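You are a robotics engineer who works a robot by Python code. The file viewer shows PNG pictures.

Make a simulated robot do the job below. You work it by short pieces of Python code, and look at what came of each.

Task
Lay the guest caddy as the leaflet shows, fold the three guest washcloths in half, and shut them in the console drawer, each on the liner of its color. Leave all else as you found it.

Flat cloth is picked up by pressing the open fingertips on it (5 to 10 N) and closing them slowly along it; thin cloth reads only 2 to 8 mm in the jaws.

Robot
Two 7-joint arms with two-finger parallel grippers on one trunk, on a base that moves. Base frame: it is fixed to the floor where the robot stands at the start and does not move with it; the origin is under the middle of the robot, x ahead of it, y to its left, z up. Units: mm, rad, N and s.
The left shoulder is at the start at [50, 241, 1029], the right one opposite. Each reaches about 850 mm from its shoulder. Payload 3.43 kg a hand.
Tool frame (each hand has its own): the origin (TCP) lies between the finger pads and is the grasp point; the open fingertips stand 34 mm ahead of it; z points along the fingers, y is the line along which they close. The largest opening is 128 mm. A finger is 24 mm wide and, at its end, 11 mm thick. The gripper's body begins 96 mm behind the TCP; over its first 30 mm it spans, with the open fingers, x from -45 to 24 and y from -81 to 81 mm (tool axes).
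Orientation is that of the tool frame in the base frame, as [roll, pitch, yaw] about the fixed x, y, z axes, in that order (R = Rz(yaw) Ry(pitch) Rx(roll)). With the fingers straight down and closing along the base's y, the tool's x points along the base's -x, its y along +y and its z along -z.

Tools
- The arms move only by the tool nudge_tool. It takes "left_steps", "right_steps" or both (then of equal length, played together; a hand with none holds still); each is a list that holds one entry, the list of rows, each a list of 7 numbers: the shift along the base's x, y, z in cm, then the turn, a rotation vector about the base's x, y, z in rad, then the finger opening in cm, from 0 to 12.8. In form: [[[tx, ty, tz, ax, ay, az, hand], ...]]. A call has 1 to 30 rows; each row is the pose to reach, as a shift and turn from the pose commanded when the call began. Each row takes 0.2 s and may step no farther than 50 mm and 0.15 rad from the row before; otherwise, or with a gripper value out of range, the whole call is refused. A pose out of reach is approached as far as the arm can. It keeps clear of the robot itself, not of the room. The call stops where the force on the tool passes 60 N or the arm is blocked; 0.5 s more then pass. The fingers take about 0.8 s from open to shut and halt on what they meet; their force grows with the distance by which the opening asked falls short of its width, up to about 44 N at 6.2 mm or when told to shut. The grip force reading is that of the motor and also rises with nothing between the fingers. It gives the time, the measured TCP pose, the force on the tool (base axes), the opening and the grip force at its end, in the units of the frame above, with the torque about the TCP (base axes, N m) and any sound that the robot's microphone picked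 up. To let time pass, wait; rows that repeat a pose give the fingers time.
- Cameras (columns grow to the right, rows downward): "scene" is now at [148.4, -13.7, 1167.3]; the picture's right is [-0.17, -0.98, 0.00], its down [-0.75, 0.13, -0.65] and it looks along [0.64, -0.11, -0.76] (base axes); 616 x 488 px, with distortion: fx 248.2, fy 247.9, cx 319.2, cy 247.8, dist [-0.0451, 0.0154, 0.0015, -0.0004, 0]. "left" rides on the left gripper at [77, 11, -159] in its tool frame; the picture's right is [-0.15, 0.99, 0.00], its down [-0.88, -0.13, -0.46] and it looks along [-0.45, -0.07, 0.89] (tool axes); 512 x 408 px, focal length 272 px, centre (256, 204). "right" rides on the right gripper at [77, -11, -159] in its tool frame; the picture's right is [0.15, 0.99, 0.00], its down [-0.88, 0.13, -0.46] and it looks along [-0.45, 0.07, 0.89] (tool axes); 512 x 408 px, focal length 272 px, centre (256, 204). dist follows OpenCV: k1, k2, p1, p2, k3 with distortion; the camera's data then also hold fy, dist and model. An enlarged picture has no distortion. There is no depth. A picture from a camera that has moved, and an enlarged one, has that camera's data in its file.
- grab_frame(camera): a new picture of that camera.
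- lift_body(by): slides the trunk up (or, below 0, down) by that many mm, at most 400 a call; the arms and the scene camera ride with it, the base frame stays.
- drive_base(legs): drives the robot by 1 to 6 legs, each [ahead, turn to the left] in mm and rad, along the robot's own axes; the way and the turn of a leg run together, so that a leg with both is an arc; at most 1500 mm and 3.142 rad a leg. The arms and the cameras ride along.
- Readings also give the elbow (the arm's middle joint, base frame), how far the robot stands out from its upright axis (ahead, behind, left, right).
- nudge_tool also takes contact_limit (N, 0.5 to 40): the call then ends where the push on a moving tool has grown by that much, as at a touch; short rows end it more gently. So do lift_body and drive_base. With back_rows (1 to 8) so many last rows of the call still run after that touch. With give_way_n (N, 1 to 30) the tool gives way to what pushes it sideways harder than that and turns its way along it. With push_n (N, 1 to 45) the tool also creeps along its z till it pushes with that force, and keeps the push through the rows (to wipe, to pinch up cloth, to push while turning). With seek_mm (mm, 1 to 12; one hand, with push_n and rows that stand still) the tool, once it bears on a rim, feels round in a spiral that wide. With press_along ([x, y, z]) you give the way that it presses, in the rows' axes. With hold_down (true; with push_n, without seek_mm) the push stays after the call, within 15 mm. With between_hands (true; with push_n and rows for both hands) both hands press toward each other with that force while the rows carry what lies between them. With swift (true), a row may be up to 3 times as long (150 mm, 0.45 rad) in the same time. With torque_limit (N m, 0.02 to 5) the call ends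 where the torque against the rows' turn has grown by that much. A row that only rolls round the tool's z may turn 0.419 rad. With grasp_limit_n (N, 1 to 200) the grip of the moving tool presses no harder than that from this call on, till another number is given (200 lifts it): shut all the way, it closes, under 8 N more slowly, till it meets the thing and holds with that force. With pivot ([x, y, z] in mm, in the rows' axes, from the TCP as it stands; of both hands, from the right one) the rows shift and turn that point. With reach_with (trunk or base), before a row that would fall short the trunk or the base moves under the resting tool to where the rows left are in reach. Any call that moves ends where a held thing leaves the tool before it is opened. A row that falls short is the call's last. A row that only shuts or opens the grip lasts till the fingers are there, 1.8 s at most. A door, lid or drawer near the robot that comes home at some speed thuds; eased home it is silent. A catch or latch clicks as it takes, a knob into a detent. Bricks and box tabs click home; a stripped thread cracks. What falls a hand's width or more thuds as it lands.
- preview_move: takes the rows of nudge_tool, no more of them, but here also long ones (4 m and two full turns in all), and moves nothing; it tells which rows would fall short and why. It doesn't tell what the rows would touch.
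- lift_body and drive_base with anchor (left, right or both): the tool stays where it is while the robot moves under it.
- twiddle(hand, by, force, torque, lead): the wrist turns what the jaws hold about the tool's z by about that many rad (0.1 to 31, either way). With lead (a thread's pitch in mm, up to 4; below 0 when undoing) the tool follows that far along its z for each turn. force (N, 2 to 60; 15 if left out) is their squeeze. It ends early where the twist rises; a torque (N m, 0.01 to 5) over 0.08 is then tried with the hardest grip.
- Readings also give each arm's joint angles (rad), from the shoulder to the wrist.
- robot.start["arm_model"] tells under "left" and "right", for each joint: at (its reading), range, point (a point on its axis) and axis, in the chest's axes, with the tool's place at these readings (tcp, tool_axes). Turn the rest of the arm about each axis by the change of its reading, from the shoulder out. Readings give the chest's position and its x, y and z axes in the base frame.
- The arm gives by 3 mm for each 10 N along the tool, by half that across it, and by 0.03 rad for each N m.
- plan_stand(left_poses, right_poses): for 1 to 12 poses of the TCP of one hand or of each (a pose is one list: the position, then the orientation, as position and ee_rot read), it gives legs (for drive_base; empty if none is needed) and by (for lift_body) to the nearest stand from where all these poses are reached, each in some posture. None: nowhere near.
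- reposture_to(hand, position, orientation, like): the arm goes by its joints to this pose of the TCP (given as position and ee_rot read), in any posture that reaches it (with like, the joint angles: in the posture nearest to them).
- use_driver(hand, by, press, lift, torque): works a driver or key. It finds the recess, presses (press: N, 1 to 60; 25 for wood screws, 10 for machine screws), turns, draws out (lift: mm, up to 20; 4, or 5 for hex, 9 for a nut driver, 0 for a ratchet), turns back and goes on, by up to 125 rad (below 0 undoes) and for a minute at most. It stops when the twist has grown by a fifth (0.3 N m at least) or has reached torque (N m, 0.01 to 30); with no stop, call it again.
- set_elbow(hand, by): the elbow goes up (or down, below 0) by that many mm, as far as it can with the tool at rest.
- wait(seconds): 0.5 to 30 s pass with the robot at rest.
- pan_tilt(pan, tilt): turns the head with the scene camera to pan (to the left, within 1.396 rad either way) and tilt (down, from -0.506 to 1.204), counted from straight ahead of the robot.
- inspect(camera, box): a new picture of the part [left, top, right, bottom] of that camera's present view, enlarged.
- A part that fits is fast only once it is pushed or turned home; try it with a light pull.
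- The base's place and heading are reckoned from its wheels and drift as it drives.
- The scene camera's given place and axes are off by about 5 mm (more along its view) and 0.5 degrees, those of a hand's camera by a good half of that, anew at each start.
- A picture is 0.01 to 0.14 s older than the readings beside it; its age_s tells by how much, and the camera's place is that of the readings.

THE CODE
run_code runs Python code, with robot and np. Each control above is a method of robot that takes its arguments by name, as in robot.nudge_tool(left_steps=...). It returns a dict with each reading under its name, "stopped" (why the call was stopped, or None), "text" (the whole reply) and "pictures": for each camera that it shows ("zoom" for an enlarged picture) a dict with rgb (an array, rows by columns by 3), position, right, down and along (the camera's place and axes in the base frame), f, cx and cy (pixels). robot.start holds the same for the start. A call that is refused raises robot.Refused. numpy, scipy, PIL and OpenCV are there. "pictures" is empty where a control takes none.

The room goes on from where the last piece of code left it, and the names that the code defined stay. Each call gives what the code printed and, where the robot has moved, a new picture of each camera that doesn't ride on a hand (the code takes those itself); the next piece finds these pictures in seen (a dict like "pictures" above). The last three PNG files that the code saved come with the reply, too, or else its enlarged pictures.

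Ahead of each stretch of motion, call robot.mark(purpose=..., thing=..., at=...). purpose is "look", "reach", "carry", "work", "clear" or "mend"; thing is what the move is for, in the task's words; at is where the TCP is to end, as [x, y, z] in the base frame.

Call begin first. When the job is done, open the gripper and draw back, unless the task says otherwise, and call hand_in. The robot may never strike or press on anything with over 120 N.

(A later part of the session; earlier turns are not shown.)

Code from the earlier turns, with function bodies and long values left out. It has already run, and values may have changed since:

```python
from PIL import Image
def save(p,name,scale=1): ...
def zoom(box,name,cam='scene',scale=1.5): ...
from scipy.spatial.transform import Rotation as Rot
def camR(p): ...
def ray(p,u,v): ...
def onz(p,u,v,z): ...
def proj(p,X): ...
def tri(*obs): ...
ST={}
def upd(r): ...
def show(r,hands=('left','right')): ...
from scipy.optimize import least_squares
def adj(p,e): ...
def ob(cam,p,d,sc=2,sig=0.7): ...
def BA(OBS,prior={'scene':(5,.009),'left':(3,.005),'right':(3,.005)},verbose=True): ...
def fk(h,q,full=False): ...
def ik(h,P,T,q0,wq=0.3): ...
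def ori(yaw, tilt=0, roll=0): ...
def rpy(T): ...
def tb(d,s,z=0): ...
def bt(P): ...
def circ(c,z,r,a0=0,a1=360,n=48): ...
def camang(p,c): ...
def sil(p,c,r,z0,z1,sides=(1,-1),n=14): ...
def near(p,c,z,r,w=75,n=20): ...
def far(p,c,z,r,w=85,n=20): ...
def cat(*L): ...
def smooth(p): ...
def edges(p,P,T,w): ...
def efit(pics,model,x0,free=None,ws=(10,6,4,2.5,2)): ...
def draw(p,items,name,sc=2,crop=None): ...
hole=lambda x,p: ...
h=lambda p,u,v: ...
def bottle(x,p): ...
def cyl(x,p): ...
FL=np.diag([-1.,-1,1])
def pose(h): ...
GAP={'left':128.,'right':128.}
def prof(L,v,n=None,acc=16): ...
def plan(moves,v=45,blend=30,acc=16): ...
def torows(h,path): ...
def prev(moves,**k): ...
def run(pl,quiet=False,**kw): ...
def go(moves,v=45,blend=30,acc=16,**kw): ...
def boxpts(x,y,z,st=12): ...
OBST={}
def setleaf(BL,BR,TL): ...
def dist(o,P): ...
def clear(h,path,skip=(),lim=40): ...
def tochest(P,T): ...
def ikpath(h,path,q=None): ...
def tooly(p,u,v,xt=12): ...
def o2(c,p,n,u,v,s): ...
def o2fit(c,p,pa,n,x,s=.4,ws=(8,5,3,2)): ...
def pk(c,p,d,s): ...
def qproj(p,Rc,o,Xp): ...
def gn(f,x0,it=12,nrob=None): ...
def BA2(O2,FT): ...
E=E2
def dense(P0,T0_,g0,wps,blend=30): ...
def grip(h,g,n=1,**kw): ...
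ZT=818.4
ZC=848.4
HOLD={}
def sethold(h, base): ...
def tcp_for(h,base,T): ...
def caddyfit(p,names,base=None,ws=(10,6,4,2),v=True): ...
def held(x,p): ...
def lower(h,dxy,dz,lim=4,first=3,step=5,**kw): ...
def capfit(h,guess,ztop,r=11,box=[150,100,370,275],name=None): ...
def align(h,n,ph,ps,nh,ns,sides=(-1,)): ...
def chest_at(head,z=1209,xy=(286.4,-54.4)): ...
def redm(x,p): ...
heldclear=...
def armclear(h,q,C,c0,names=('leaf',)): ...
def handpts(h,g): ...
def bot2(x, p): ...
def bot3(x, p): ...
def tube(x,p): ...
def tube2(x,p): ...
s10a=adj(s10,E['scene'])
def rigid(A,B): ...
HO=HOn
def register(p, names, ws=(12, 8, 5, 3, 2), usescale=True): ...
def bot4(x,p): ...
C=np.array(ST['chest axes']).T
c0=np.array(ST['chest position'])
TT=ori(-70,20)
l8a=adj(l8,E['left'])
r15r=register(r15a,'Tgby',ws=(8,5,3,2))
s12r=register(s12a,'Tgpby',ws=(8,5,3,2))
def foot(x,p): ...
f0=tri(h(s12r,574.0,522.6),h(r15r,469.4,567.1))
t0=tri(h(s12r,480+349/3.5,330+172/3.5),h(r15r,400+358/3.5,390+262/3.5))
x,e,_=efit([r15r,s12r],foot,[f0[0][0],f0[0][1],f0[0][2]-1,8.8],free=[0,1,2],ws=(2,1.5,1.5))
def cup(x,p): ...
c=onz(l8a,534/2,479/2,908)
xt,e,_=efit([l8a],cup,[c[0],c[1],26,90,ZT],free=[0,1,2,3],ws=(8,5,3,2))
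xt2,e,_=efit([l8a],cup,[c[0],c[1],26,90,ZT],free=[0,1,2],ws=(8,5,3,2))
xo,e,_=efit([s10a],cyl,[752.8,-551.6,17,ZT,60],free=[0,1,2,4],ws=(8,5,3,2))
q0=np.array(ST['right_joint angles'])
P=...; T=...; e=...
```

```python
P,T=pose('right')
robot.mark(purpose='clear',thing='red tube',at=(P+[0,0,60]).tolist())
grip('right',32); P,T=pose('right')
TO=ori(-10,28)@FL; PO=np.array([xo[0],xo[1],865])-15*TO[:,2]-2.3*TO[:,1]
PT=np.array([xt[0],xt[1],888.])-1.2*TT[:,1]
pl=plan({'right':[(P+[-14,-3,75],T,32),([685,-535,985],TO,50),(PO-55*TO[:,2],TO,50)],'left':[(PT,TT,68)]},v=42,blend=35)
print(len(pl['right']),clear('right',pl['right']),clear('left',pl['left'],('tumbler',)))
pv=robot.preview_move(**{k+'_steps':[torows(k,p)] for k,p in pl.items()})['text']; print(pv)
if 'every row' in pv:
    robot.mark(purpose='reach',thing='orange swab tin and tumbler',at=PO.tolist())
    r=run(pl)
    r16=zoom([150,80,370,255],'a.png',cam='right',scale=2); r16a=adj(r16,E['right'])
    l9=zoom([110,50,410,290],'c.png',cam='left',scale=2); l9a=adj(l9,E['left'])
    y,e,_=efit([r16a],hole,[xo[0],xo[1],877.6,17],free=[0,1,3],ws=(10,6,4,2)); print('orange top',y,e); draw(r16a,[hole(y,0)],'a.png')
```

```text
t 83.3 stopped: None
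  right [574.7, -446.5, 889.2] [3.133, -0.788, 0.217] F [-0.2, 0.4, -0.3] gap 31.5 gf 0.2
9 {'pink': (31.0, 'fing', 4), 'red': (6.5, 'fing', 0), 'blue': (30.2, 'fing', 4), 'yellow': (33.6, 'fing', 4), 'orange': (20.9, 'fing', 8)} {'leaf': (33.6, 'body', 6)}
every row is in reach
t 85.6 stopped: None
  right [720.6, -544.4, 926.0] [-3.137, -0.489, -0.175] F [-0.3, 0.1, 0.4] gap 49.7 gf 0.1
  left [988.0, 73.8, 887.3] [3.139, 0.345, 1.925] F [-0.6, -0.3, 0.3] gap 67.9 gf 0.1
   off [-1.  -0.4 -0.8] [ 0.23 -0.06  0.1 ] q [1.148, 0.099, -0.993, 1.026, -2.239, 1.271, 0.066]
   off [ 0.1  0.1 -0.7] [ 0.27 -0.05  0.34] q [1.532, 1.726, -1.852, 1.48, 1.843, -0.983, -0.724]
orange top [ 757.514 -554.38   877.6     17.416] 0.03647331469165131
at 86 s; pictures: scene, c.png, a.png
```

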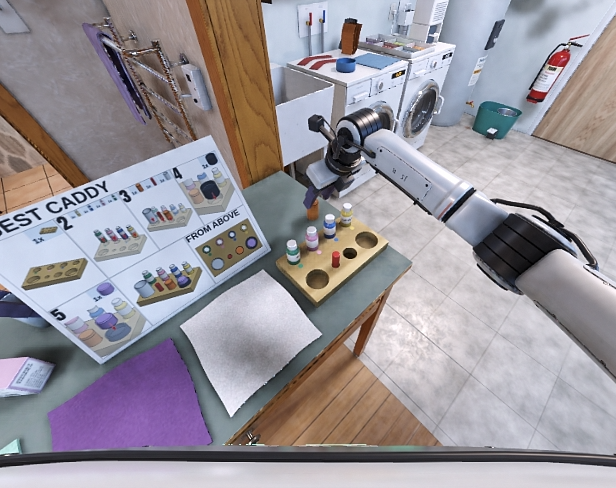

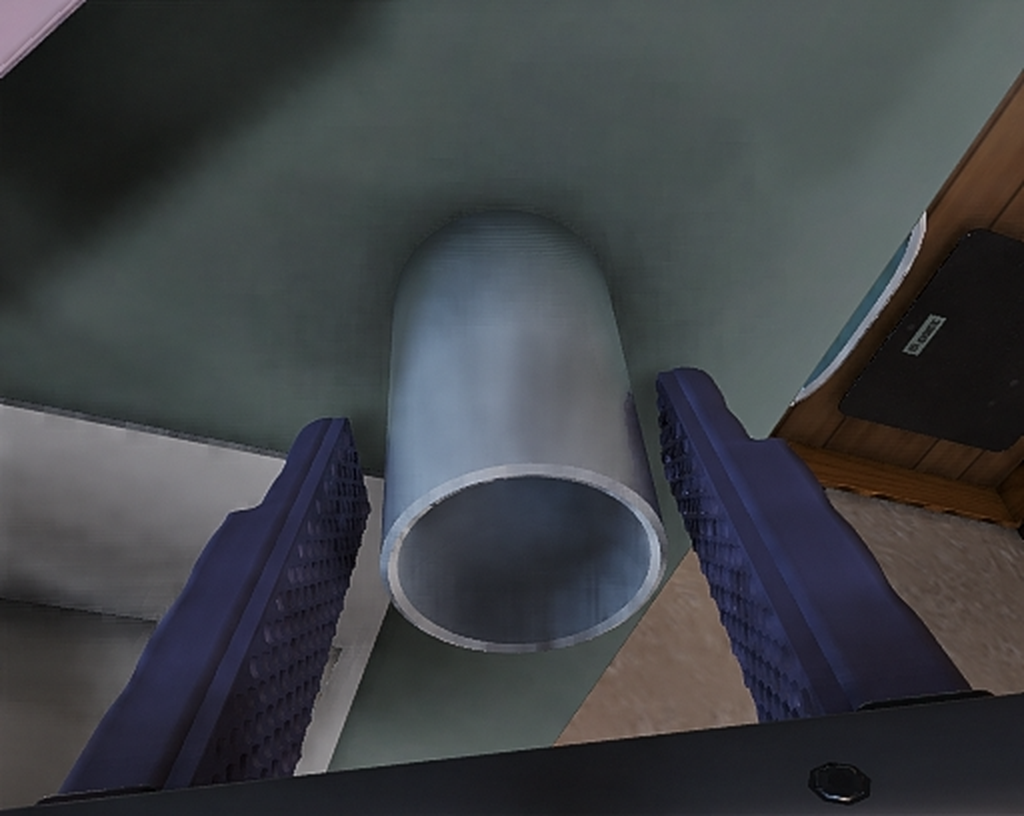

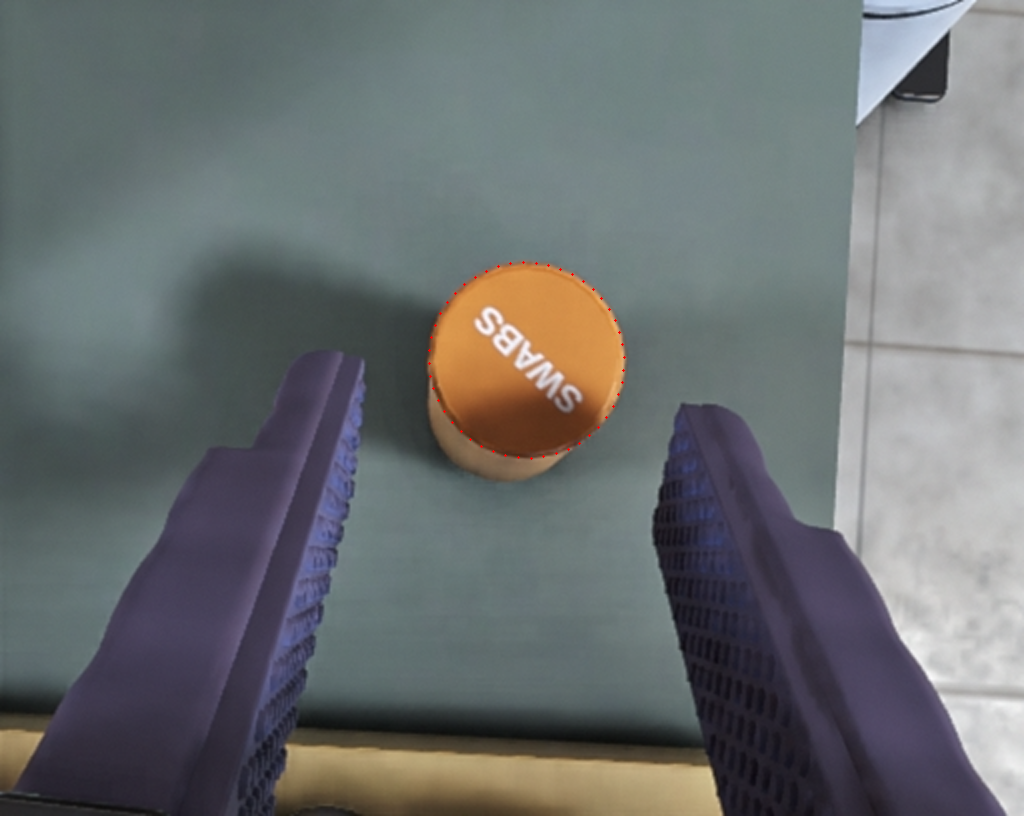

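```python
PO=np.array([y[0],y[1],866])-15*TO[:,2]-2.3*TO[:,1]
r=go({'right':[(PO,TO,50)]},v=22,acc=10)
r=upd(robot.nudge_tool(left_steps=[[[0,0,0,0,0,0,0]]],right_steps=[[[0,0,0,0,0,0,0]]],grasp_limit_n=20)); GAP['left']=GAP['right']=0; show(r)
yo=capfit('right',y,877.6,r=17.2,name='a.png'); sethold('right',[yo[0],yo[1],ZT]); print(HOLD['right'])
l9=zoom([110,50,410,290],'c.png',cam='left',scale=2); l9a=adj(l9,E['left'])
xt3,e,_=efit([l9a],cup,xt,free=[0,1,3],ws=(10,6,4,2)); print('tumbler',xt3,e); draw(l9a,[cup(xt3,l9a)],'c.png')
sethold('left',[xt3[0],xt3[1],ZT]); print(HOLD['left'])
```

```text
t 86.8 stopped: None
  right [751.6, -552.4, 879.6] [-3.141, -0.482, -0.18] F [0.2, 0.7, 0.0] gap 49.7 gf 0.0
   off [ 0.6 -1.5  0.4] [ 0.1   0.37 -0.3 ] q [1.175, -0.061, -1.012, 0.668, -2.234, 1.103, -0.066]
t 88.2 stopped: None
  left [987.8, 73.6, 887.6] [-3.141, 0.343, 1.916] F [-0.2, -0.7, -0.6] gap 51.5 gf 17.8
  right [752.2, -550.9, 879.7] [3.14, -0.482, -0.18] F [0.4, 0.0, -0.3] gap 33.5 gf 17.0
top fit [ 755.63 -554.49  877.6    17.2 ] 0.46
(array([-24.856,   2.828,  56.183]), array([ 0.464,  0.001, -0.886]))
tumbler [988.631  68.021  25.899  84.347 818.4  ] 0.833766190267794
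(array([18.064, -1.066, 67.03 ]), array([-0.336, -0.001, -0.942]))
at 88 s; pictures: scene, a.png, c.png
```

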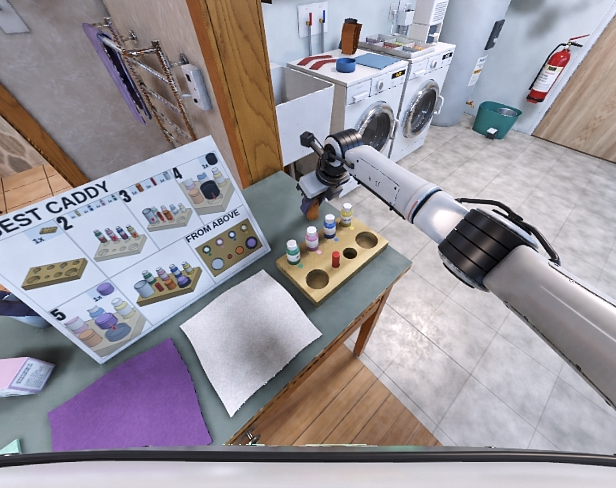

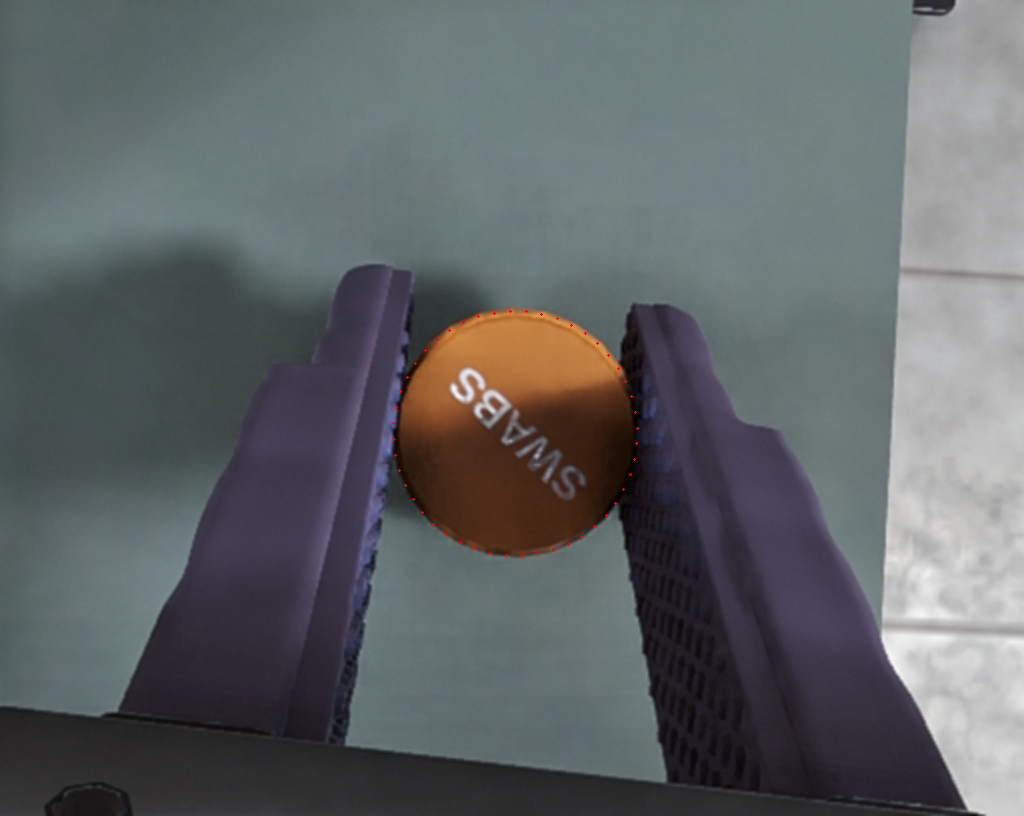

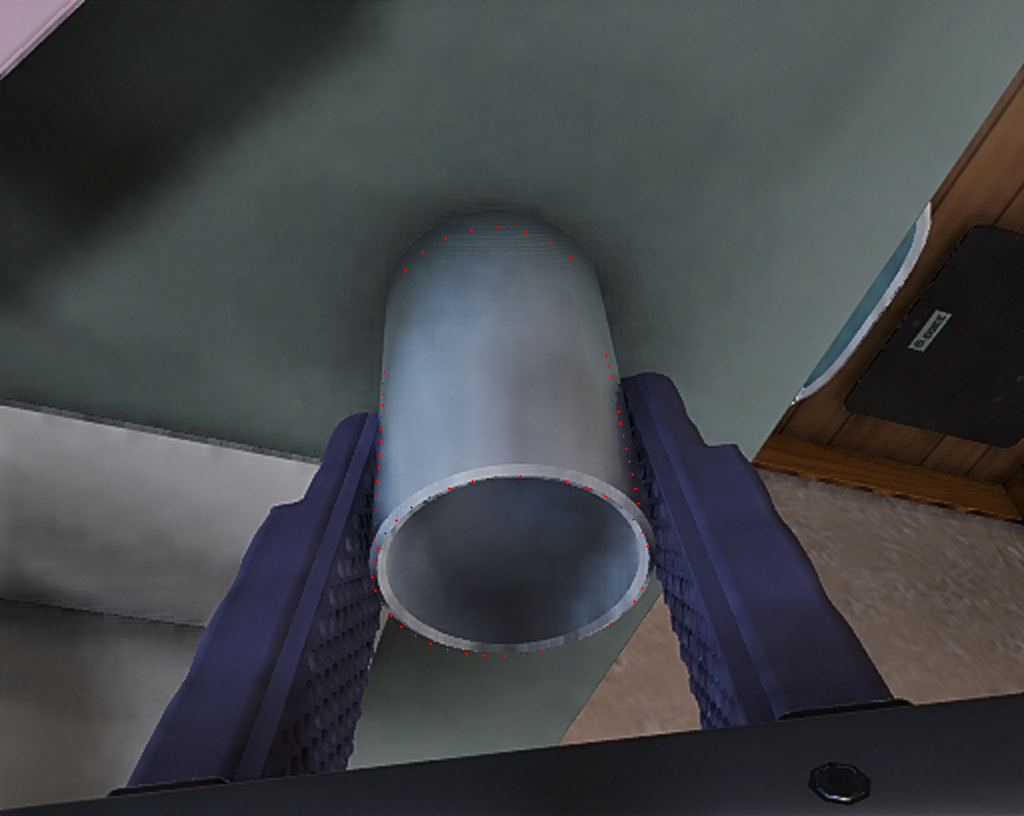

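```python
def rim(x,p): return cat(circ(x,x[2],x[3],n=40),circ(x,x[2],x[4],n=40))
c=onz(l9a,512/2,558/2,904.6); xr_,e,_=efit([l9a],rim,[c[0],c[1],904.6,26,23.7],free=[0,1,3,4],ws=(3,2,2)); print('rim',xr_,e,'foot',onz(l9a,500/2,210/2,ZT))
sethold('left',[xr_[0],xr_[1],ZT]); print(HOLD['left'])
del OBST['orange'],OBST['tumbler']
P,T=pose('right'); Pl,Tl=pose('left'); TTh=Tl
Tr=Rot.from_euler('z',68,degrees=True).as_matrix()@T; Tm=Rot.from_euler('z',10,degrees=True).as_matrix()@T
POh=tcp_for('right',[*HO['O'],ZC+8],Tr)
pl=plan({'right':[(P+[-15,4,115],Tm,0),(POh+[8,-2,76],Rot.from_euler('z',60,degrees=True).as_matrix()@T,0),(POh,Tr,0)],
         'left':[(Pl+[-10,26,95],Tl,0),(tb(265,270,1030),Tl,0),(tb(245,520,1020),Tl,0)]},v=42,blend=40)
print(len(pl['right']),clear('right',[(a,b,34) for a,b,c in pl['right']]),heldclear('right',pl['right'],17,60))
print(clear('left',[(a,b,52) for a,b,c in pl['left']]),heldclear('left',pl['left'],26,86),min(armclear('left',q,C,c0)[0] for q,e in ikpath('left',pl['left'])))
pv=robot.preview_move(**{k+'_steps':[torows(k,p)] for k,p in pl.items()})['text']; print(pv)
```

```text
rim [987.196  74.005 904.6    24.68   24.631] 0.5447157087990848 foot [984.917  97.02  818.4  ]
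(array([23.825, -0.393, 64.972]), array([-0.336, -0.001, -0.942]))
15 {'blue': (30.9, 'fing', 13), 'red': (13.5, 'fing', 14)} {'yellow': 25.9, 'pink': 43.4, 'blue': 20.7, 'red': 24.1}
{'leaf': (33.1, 'body', 0)} {} 88.5
every row is in reach
at 88 s; pictures: scene
```

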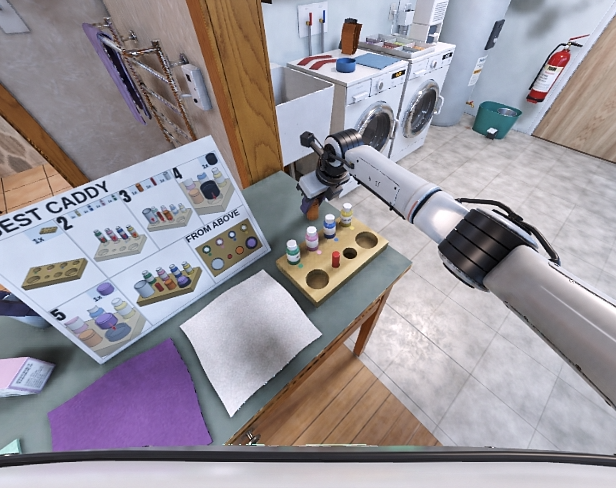

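```python
robot.mark(purpose='carry',thing='orange swab tin',at=tcp_for('right',[*HO['O'],ZT+8],Tr).tolist())
r=run(pl)
r17=zoom([110,40,400,275],'a.png',cam='right',scale=2); r17a=adj(r17,E['right'])
s13=zoom([280,205,400,315],'b.png',scale=2); s13a=adj(s13,E['scene'])
```

```text
t 91.7 stopped: None
  right [571.1, -498.0, 917.2] [-3.139, -0.486, 1.012] F [0.3, -0.4, -0.3] gap 33.5 gf 17.4
  left [753.5, -113.8, 1019.6] [3.141, 0.349, 1.922] F [0.1, -0.1, -0.8] gap 51.5 gf 18.0
   off [-1.  -0.7 -0.5] [0.31 0.06 0.41] q [1.038, 0.408, -0.916, 1.292, -1.712, 1.609, -1.148]
   off [ 0.1 -1.4 -0.4] [-0.3  -0.18  0.37] q [1.52, 1.592, -1.367, 2.426, 1.531, -1.36, 0.478]
at 92 s; pictures: scene, a.png, b.png
```

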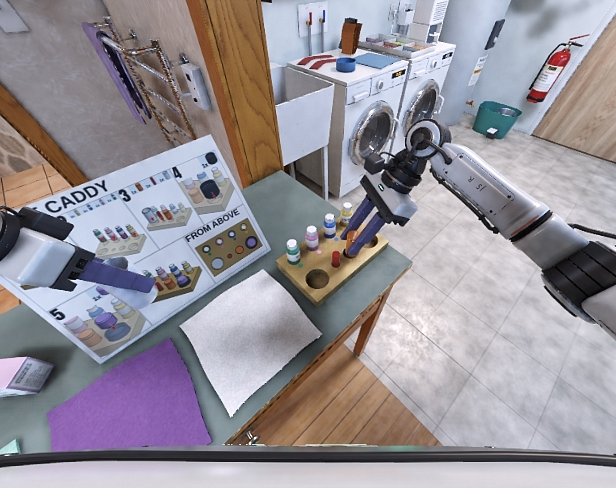

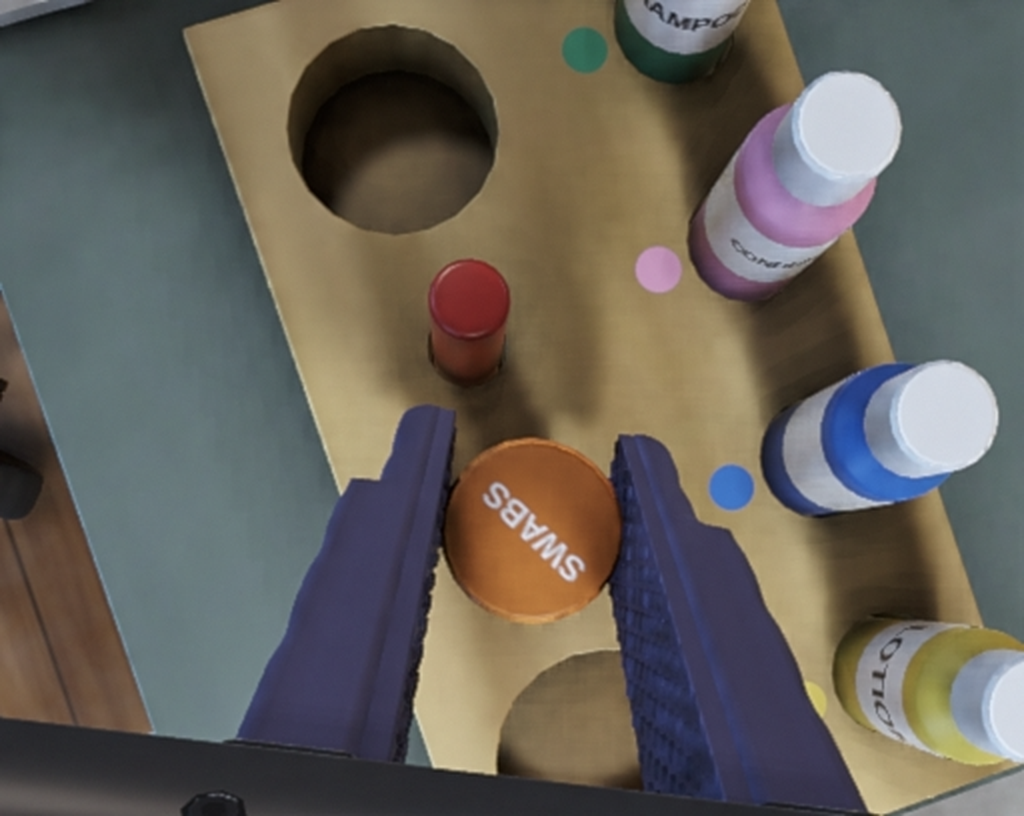

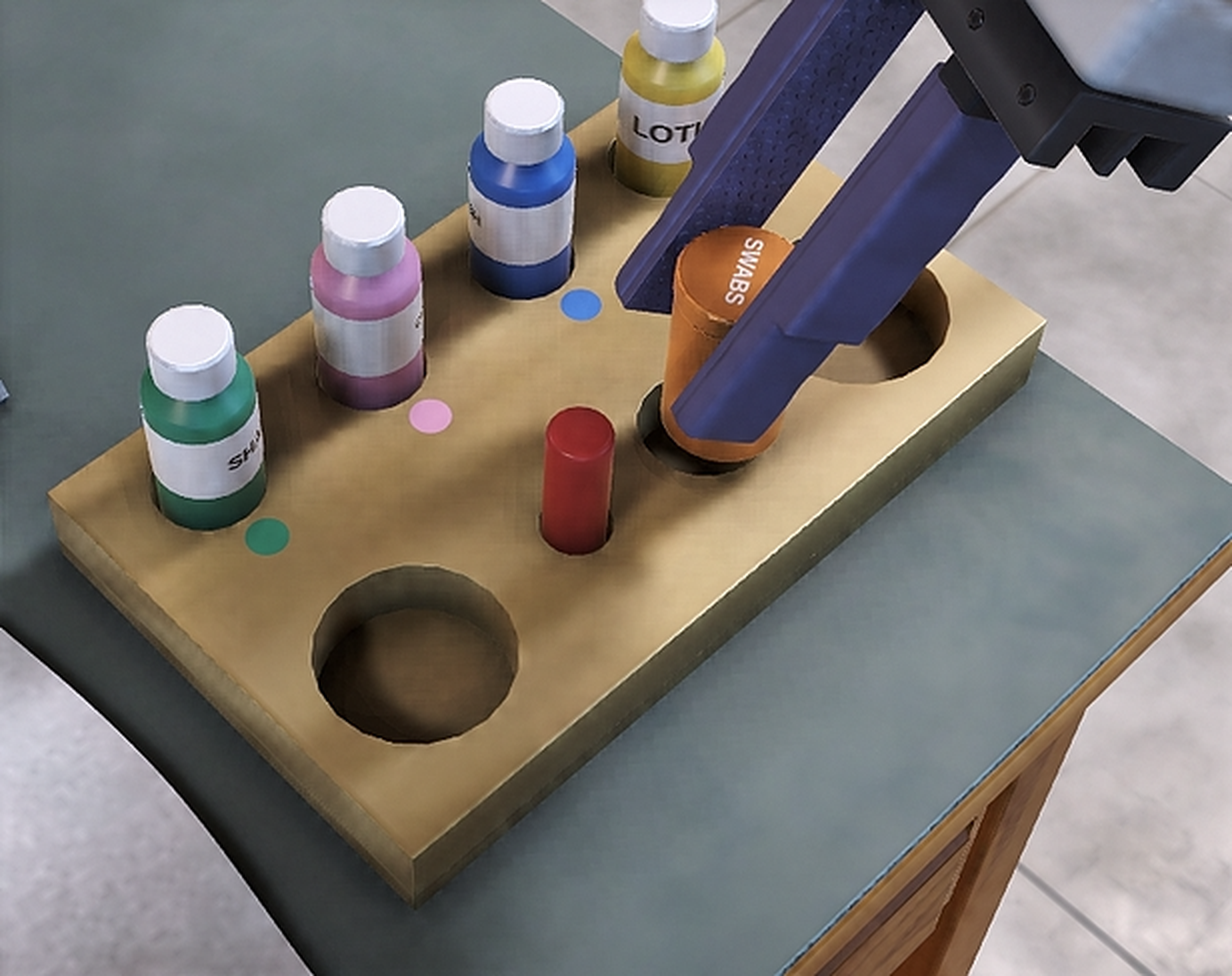

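```python
r17r=register(r17a,'Tgpb',ws=(12,8,5,3,2)); s13r=register(s13a,'Tgpb',ws=(8,5,3,2))
P,T=pose('right'); b=P+T@HOLD['right'][0]; print('kin',b,'hole',HO['O'],'axis',T@HOLD['right'][1])
t0=tri(h(s13r,737,273),h(r17r,533,530)); print('top',t0)
def tin(x,p):
    if p is r17r: return circ(x,x[2]+59.2,17.2)
    return cat(near(p,x,x[2]+1,16.6,50,12),sil(p,x,17,x[2]+6,x[2]+50,sides=(-1,),n=10),far(p,x,x[2]+59.4,17,50,10))
x,e,_=efit([r17r,s13r],tin,[t0[0][0],t0[0][1],t0[0][2]-60],ws=(4,3,2)); print(x,e,'diff',HO['O']-x[:2])
draw(s13r,[tin(x,s13r),circ(HO['O'],ZC,18)],'b.png'); Image.open('b.png').crop((600,200,850,500)).resize((750,900),Image.BICUBIC).save('b.png')
```

```text
bad b [ 630.794 -508.487  848.4      8.677]
  reg: camera moved [-4.1  0.7 -0.6] turn -0.1 scale 0.9975
  reg: camera moved [-0.  -0.2 -0.2] turn 0.04 scale 0.9997
kin [ 575.637 -495.804  855.906] hole [ 576.729 -495.473] axis [ 0.001 -0.005  1.   ]
top (array([ 572.1, -496. ,  915.1]), [1.0, 1.0])
[ 571.019 -496.317  856.061] 0.46018676893406474 diff [5.711 0.843]
at 92 s; pictures: b.png
```

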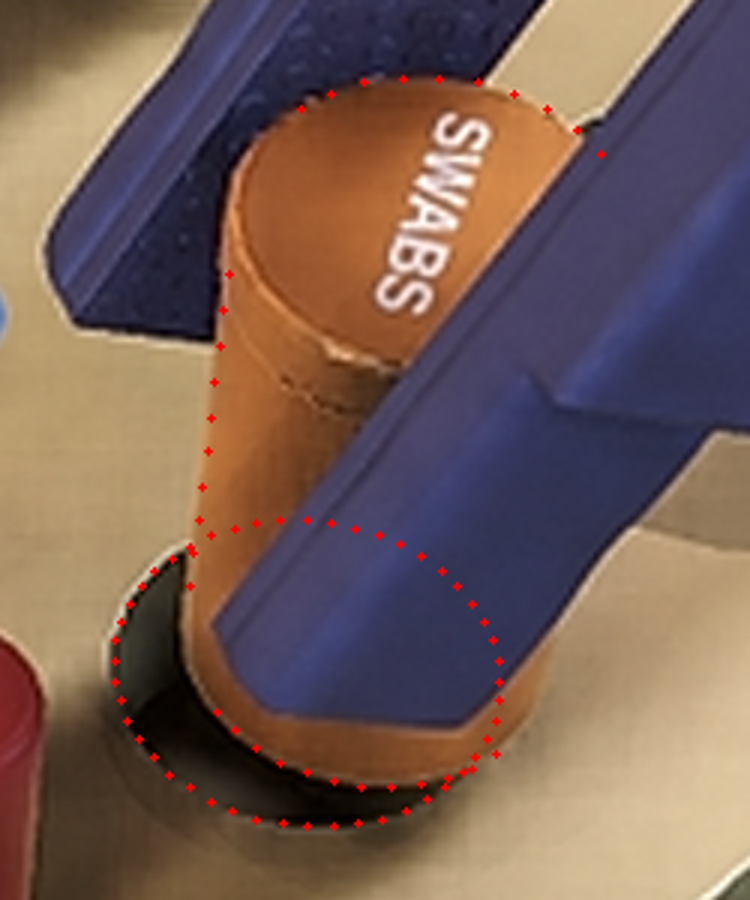

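```python
r=lower('right',(5.7,.9),34,first=1.0); P,T=pose('right'); print('bottom',P+T@HOLD['right'][0])
s13=zoom([280,205,400,315],'b.png',scale=1.5)
```

```text
t 94.0 stopped: stopped in row 8 (right hand): the force on the tool changed by as much as was asked; the commanded pose now lies on the row's line, as far along as the tool got
  right [576.8, -496.9, 887.9] [-3.139, -0.486, 1.012] F [0.3, -0.4, 0.2] gap 33.5 gf 17.1
  moved [  5.7   1.1 -29.3]
bottom [ 581.337 -494.704  826.606]
at 94 s; pictures: scene, b.png
```

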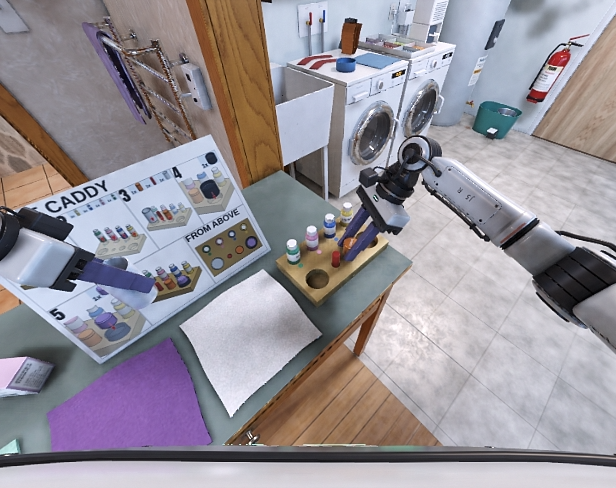

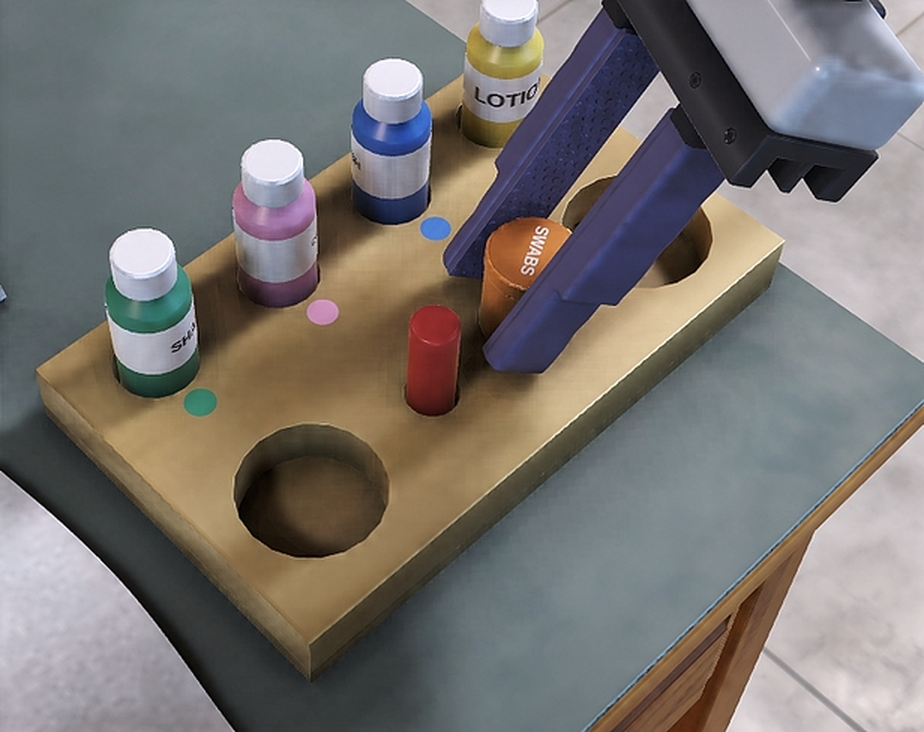

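```python
P,T=pose('right'); OBST['orange']=('cyl',*HO['O'],17,887)
robot.mark(purpose='clear',thing='orange swab tin',at=[330,-580,1000])
grip('right',46); P,T=pose('right'); Pl,Tl=pose('left')
TPk=ori(15,35)@FL
PTh=tcp_for('left',[*HO['T'],ZC+9],TTh)
pl=plan({'right':[(P-T[:,2]*75,T,46),([335,-580,1000],TPk,46)],'left':[(PTh+[0,8,48],TTh,0),(PTh,TTh,0)]},v=42,blend=35)
print(len(pl['right']),clear('right',pl['right']),clear('left',[(a,b,52) for a,b,c in pl['left']]+[(PTh-[0,0,31],TTh,64)]),heldclear('left',pl['left'],26,86),[round(np.linalg.norm(a[0]-b[0])) for a,b in zip(pl['left'],pl['right'])])
pv=robot.preview_move(**{k+'_steps':[torows(k,p)] for k,p in pl.items()})['text']; print(pv)
if 'every row' in pv:
    robot.mark(purpose='carry',thing='tumbler',at=tcp_for('left',[*HO['T'],ZT+8],TTh).tolist())
    r=run(pl)
    l10=zoom([110,50,410,290],'a.png',cam='left',scale=2); l10a=adj(l10,E['left'])
    s14=zoom([270,205,390,315],'b.png',scale=2); s14a=adj(s14,E['scene'])
    r18=robot.grab_frame(camera='right')['pictures']['right']; save(r18,'c.png',2)
```

```text
t 94.7 stopped: None
  right [576.8, -496.9, 887.9] [-3.139, -0.486, 1.012] F [0.1, -0.2, -0.5] gap 45.9 gf 0.0
11 {'blue': (24.2, 'fing', 0), 'red': (16.7, 'fing', 0), 'orange': (5.2, 'fing', 0)} {'green': (14.7, 'fing', 11), 'red': (21.6, 'fing', 11)} {'green': 32.1, 'red': 24.1} [430, 407, 379, 357, 339, 323, 308, 296, 294, 314, 327]
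every row is in reach
t 97.4 stopped: None
  right [335.4, -579.4, 1000.6] [3.134, -0.611, 0.257] F [0.5, 1.0, 0.4] gap 45.9 gf 0.1
  left [588.7, -385.3, 926.8] [-3.137, 0.345, 1.913] F [0.2, 0.6, -0.9] gap 51.5 gf 17.7
   off [0.4 0.6 0.6] [-0.34 -0.1  -0.52] q [0.471, 1.443, -0.442, 1.99, -1.288, 1.159, -0.698]
   off [0.5 2.  0.2] [-0.18  0.16 -0.25] q [1.391, 0.382, -1.569, 1.904, 1.077, -1.419, 1.169]
at 97 s; pictures: scene, a.png, b.png, c.png
```

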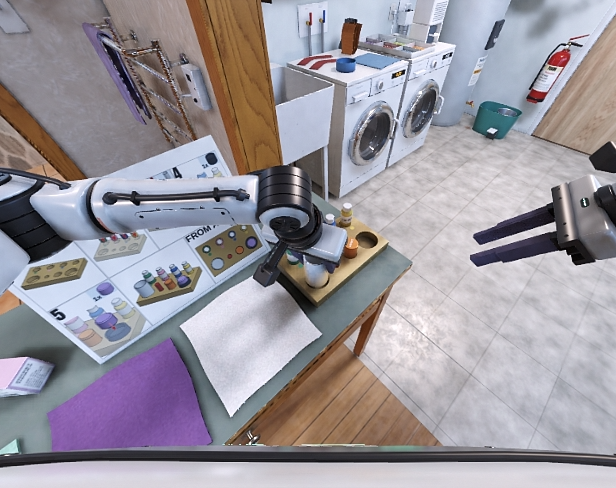

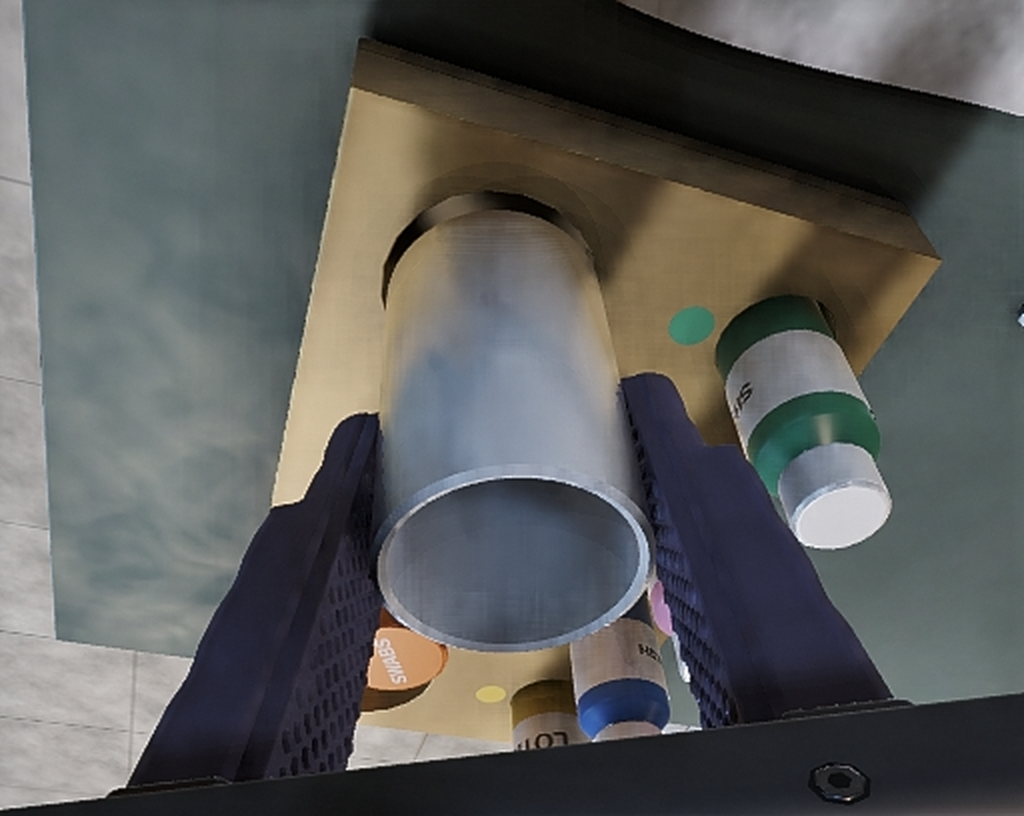

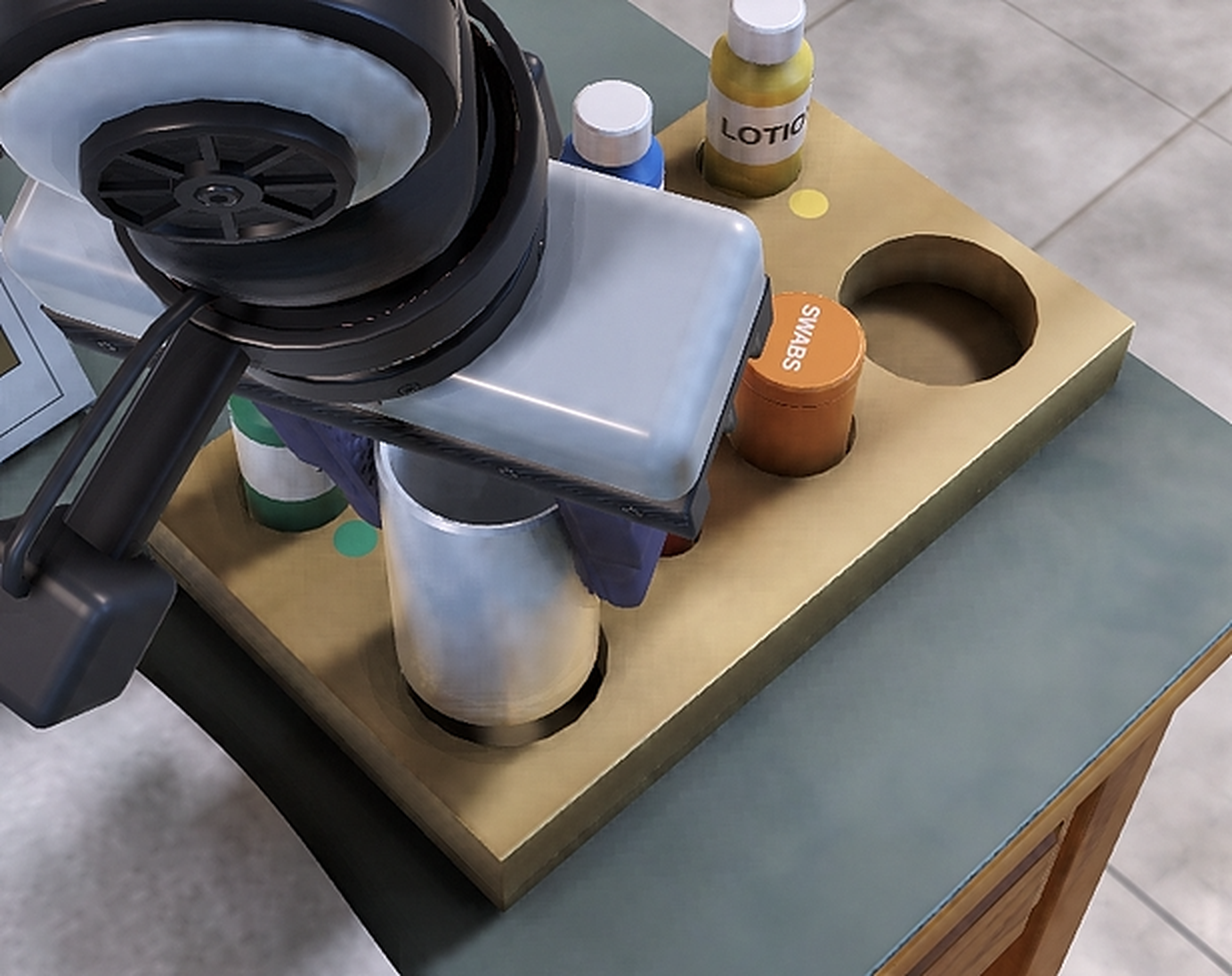

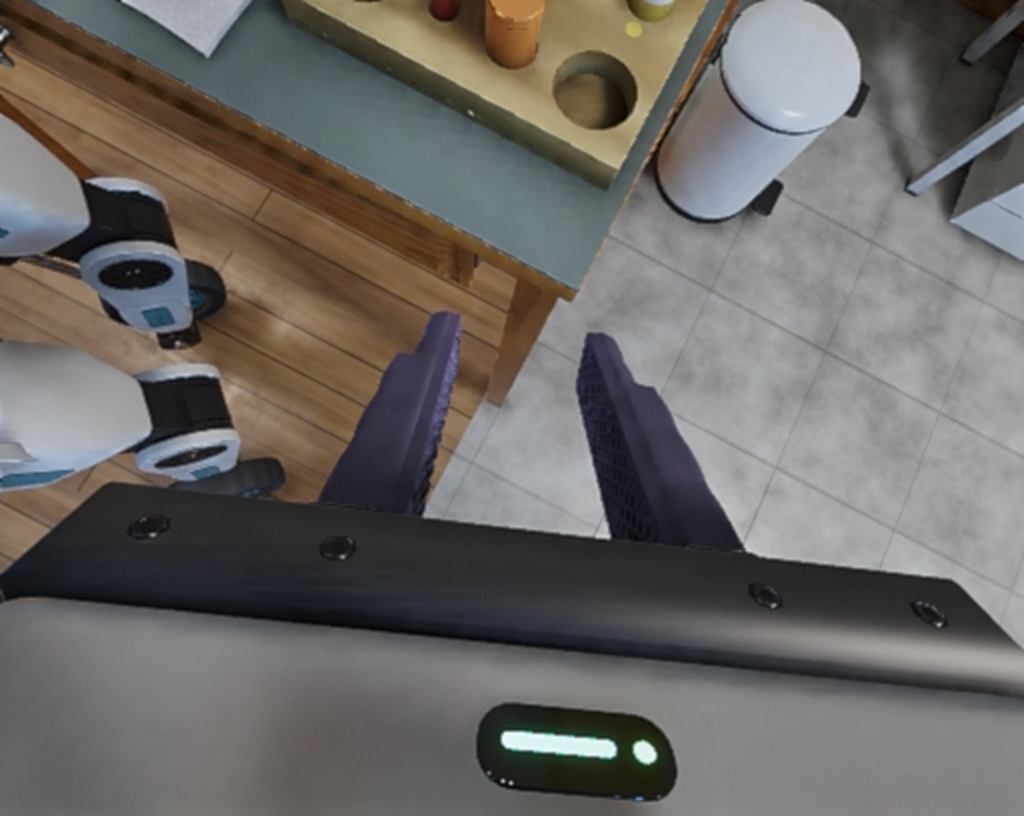

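```python
def circfit(p,pts,z,r,c0):
    W=np.array([onz(p,u/2-.25,v/2-.25,z)[:2] for u,v in pts]); s=least_squares(lambda c:np.linalg.norm(W-c,axis=1)-r,np.array(c0[:2],float)); return s.x
P,T=pose('left'); b=P+T@HOLD['left'][0]; print('kin',b,'hole',HO['T'],'axis',T@HOLD['left'][1])
arcH=lambda x,p: near(p,x,x[2],x[3],62,24)
def footT(x,p): return cat(near(p,x,x[2]+.5,x[3]-.2,55,20),sil(p,x,x[3],x[2]+5,x[2]+28,n=8))
for p,hp,fp in((l10a,((384,272),(420,213),(490,191),(556,211)),((392,268),(430,227),(500,210),(560,231))),(s14a,((415,703),(470,739),(530,741),(590,710),(607,660)),((420,695),(470,720),(520,722),(570,703),(598,660)))):
    hc=circfit(p,hp,ZC,27,HO['T']); hx,e,_=efit([p],arcH,[*hc,ZC,27],free=[0,1],ws=(2,1.5))
    out=[]
    for dz in(-2,0,2):
        fc=circfit(p,fp,b[2]+dz+.5,25.8,b); fx,e2,_=efit([p],footT,[*fc,b[2]+dz,26],free=[0,1],ws=(2,1.5)); out.append((hx[:2]-fx[:2]).round(1))
        if dz==0: draw(p,[arcH(hx,p),footT(fx,p)],'a.png' if p is l10a else 'b.png')
    print(hx[:2],e,e2,'diff at -2,0,+2',out)
Image.open('a.png').crop((350,160,650,400)).resize((900,720),Image.BICUBIC).save('a.png');Image.open('b.png').crop((360,540,660,780)).resize((900,720),Image.BICUBIC).save('b.png')
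```

```text
kin [ 587.898 -385.11   857.601] hole [ 587.614 -386.932] axis [0.003 0.003 1.   ]
[ 586.992 -389.092] 0.2479836110787913 0.15438385787455464 diff at -2,0,+2 [array([-0.9, -0.8]), array([-0.5, -1.8]), array([-0.1, -2.7])]
[ 587.659 -386.934] 0.19617071224855023 0.0990830315959493 diff at -2,0,+2 [array([-1.3, -1. ]), array([-0.6, -1.8]), array([ 0.2, -2.6])]
at 97 s; pictures: a.png, b.png
```

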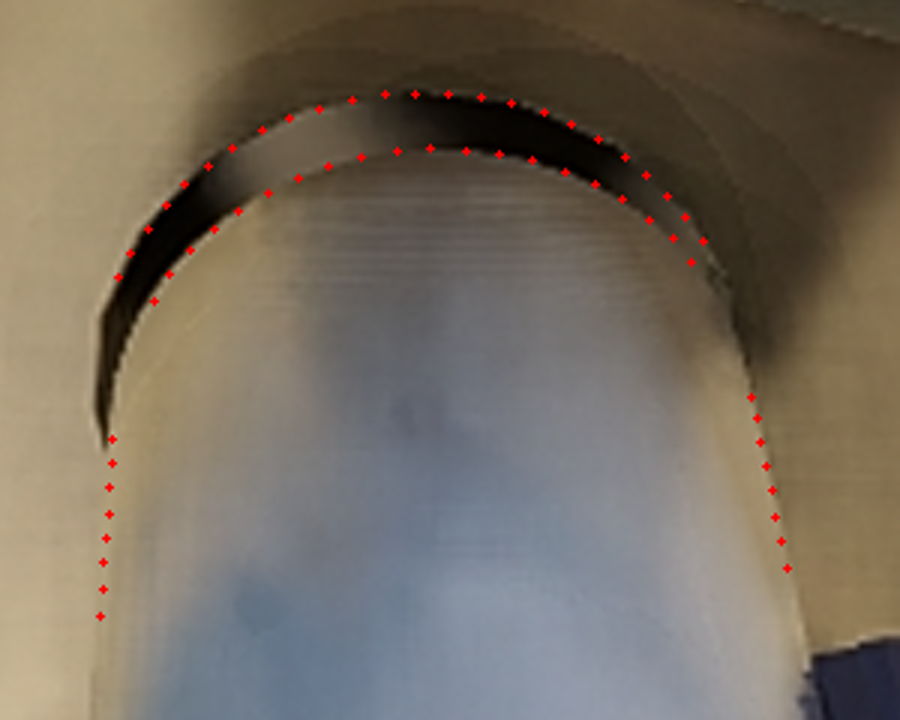

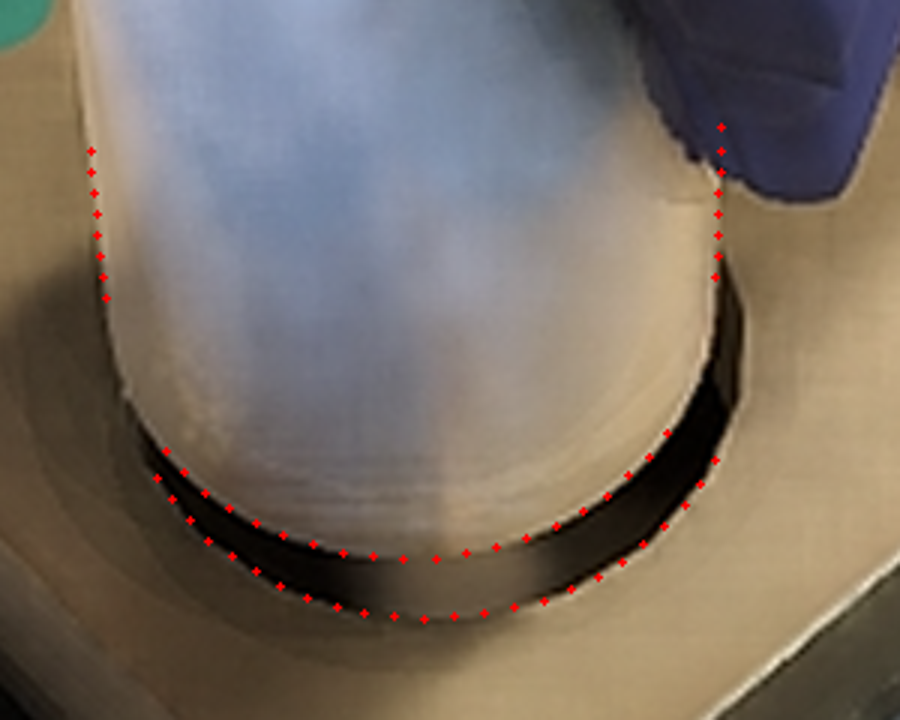

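```python
r=lower('left',(-.5,-1.8),35,first=2); P,T=pose('left'); print('bottom',P+T@HOLD['left'][0])
s14=zoom([270,205,390,315],'b.png',scale=1.5)
```

```text
t 99.6 stopped: stopped in row 8 (left hand): the force on the tool changed by as much as was asked; the commanded pose now lies on the row's line, as far along as the tool got
  left [587.6, -388.6, 897.1] [-3.137, 0.345, 1.913] F [-0.3, 0.8, 0.0] gap 51.5 gf 17.6
  moved [ -1.1  -3.3 -29.7]
bottom [ 586.798 -388.41   827.901]
at 100 s; pictures: scene, b.png
```

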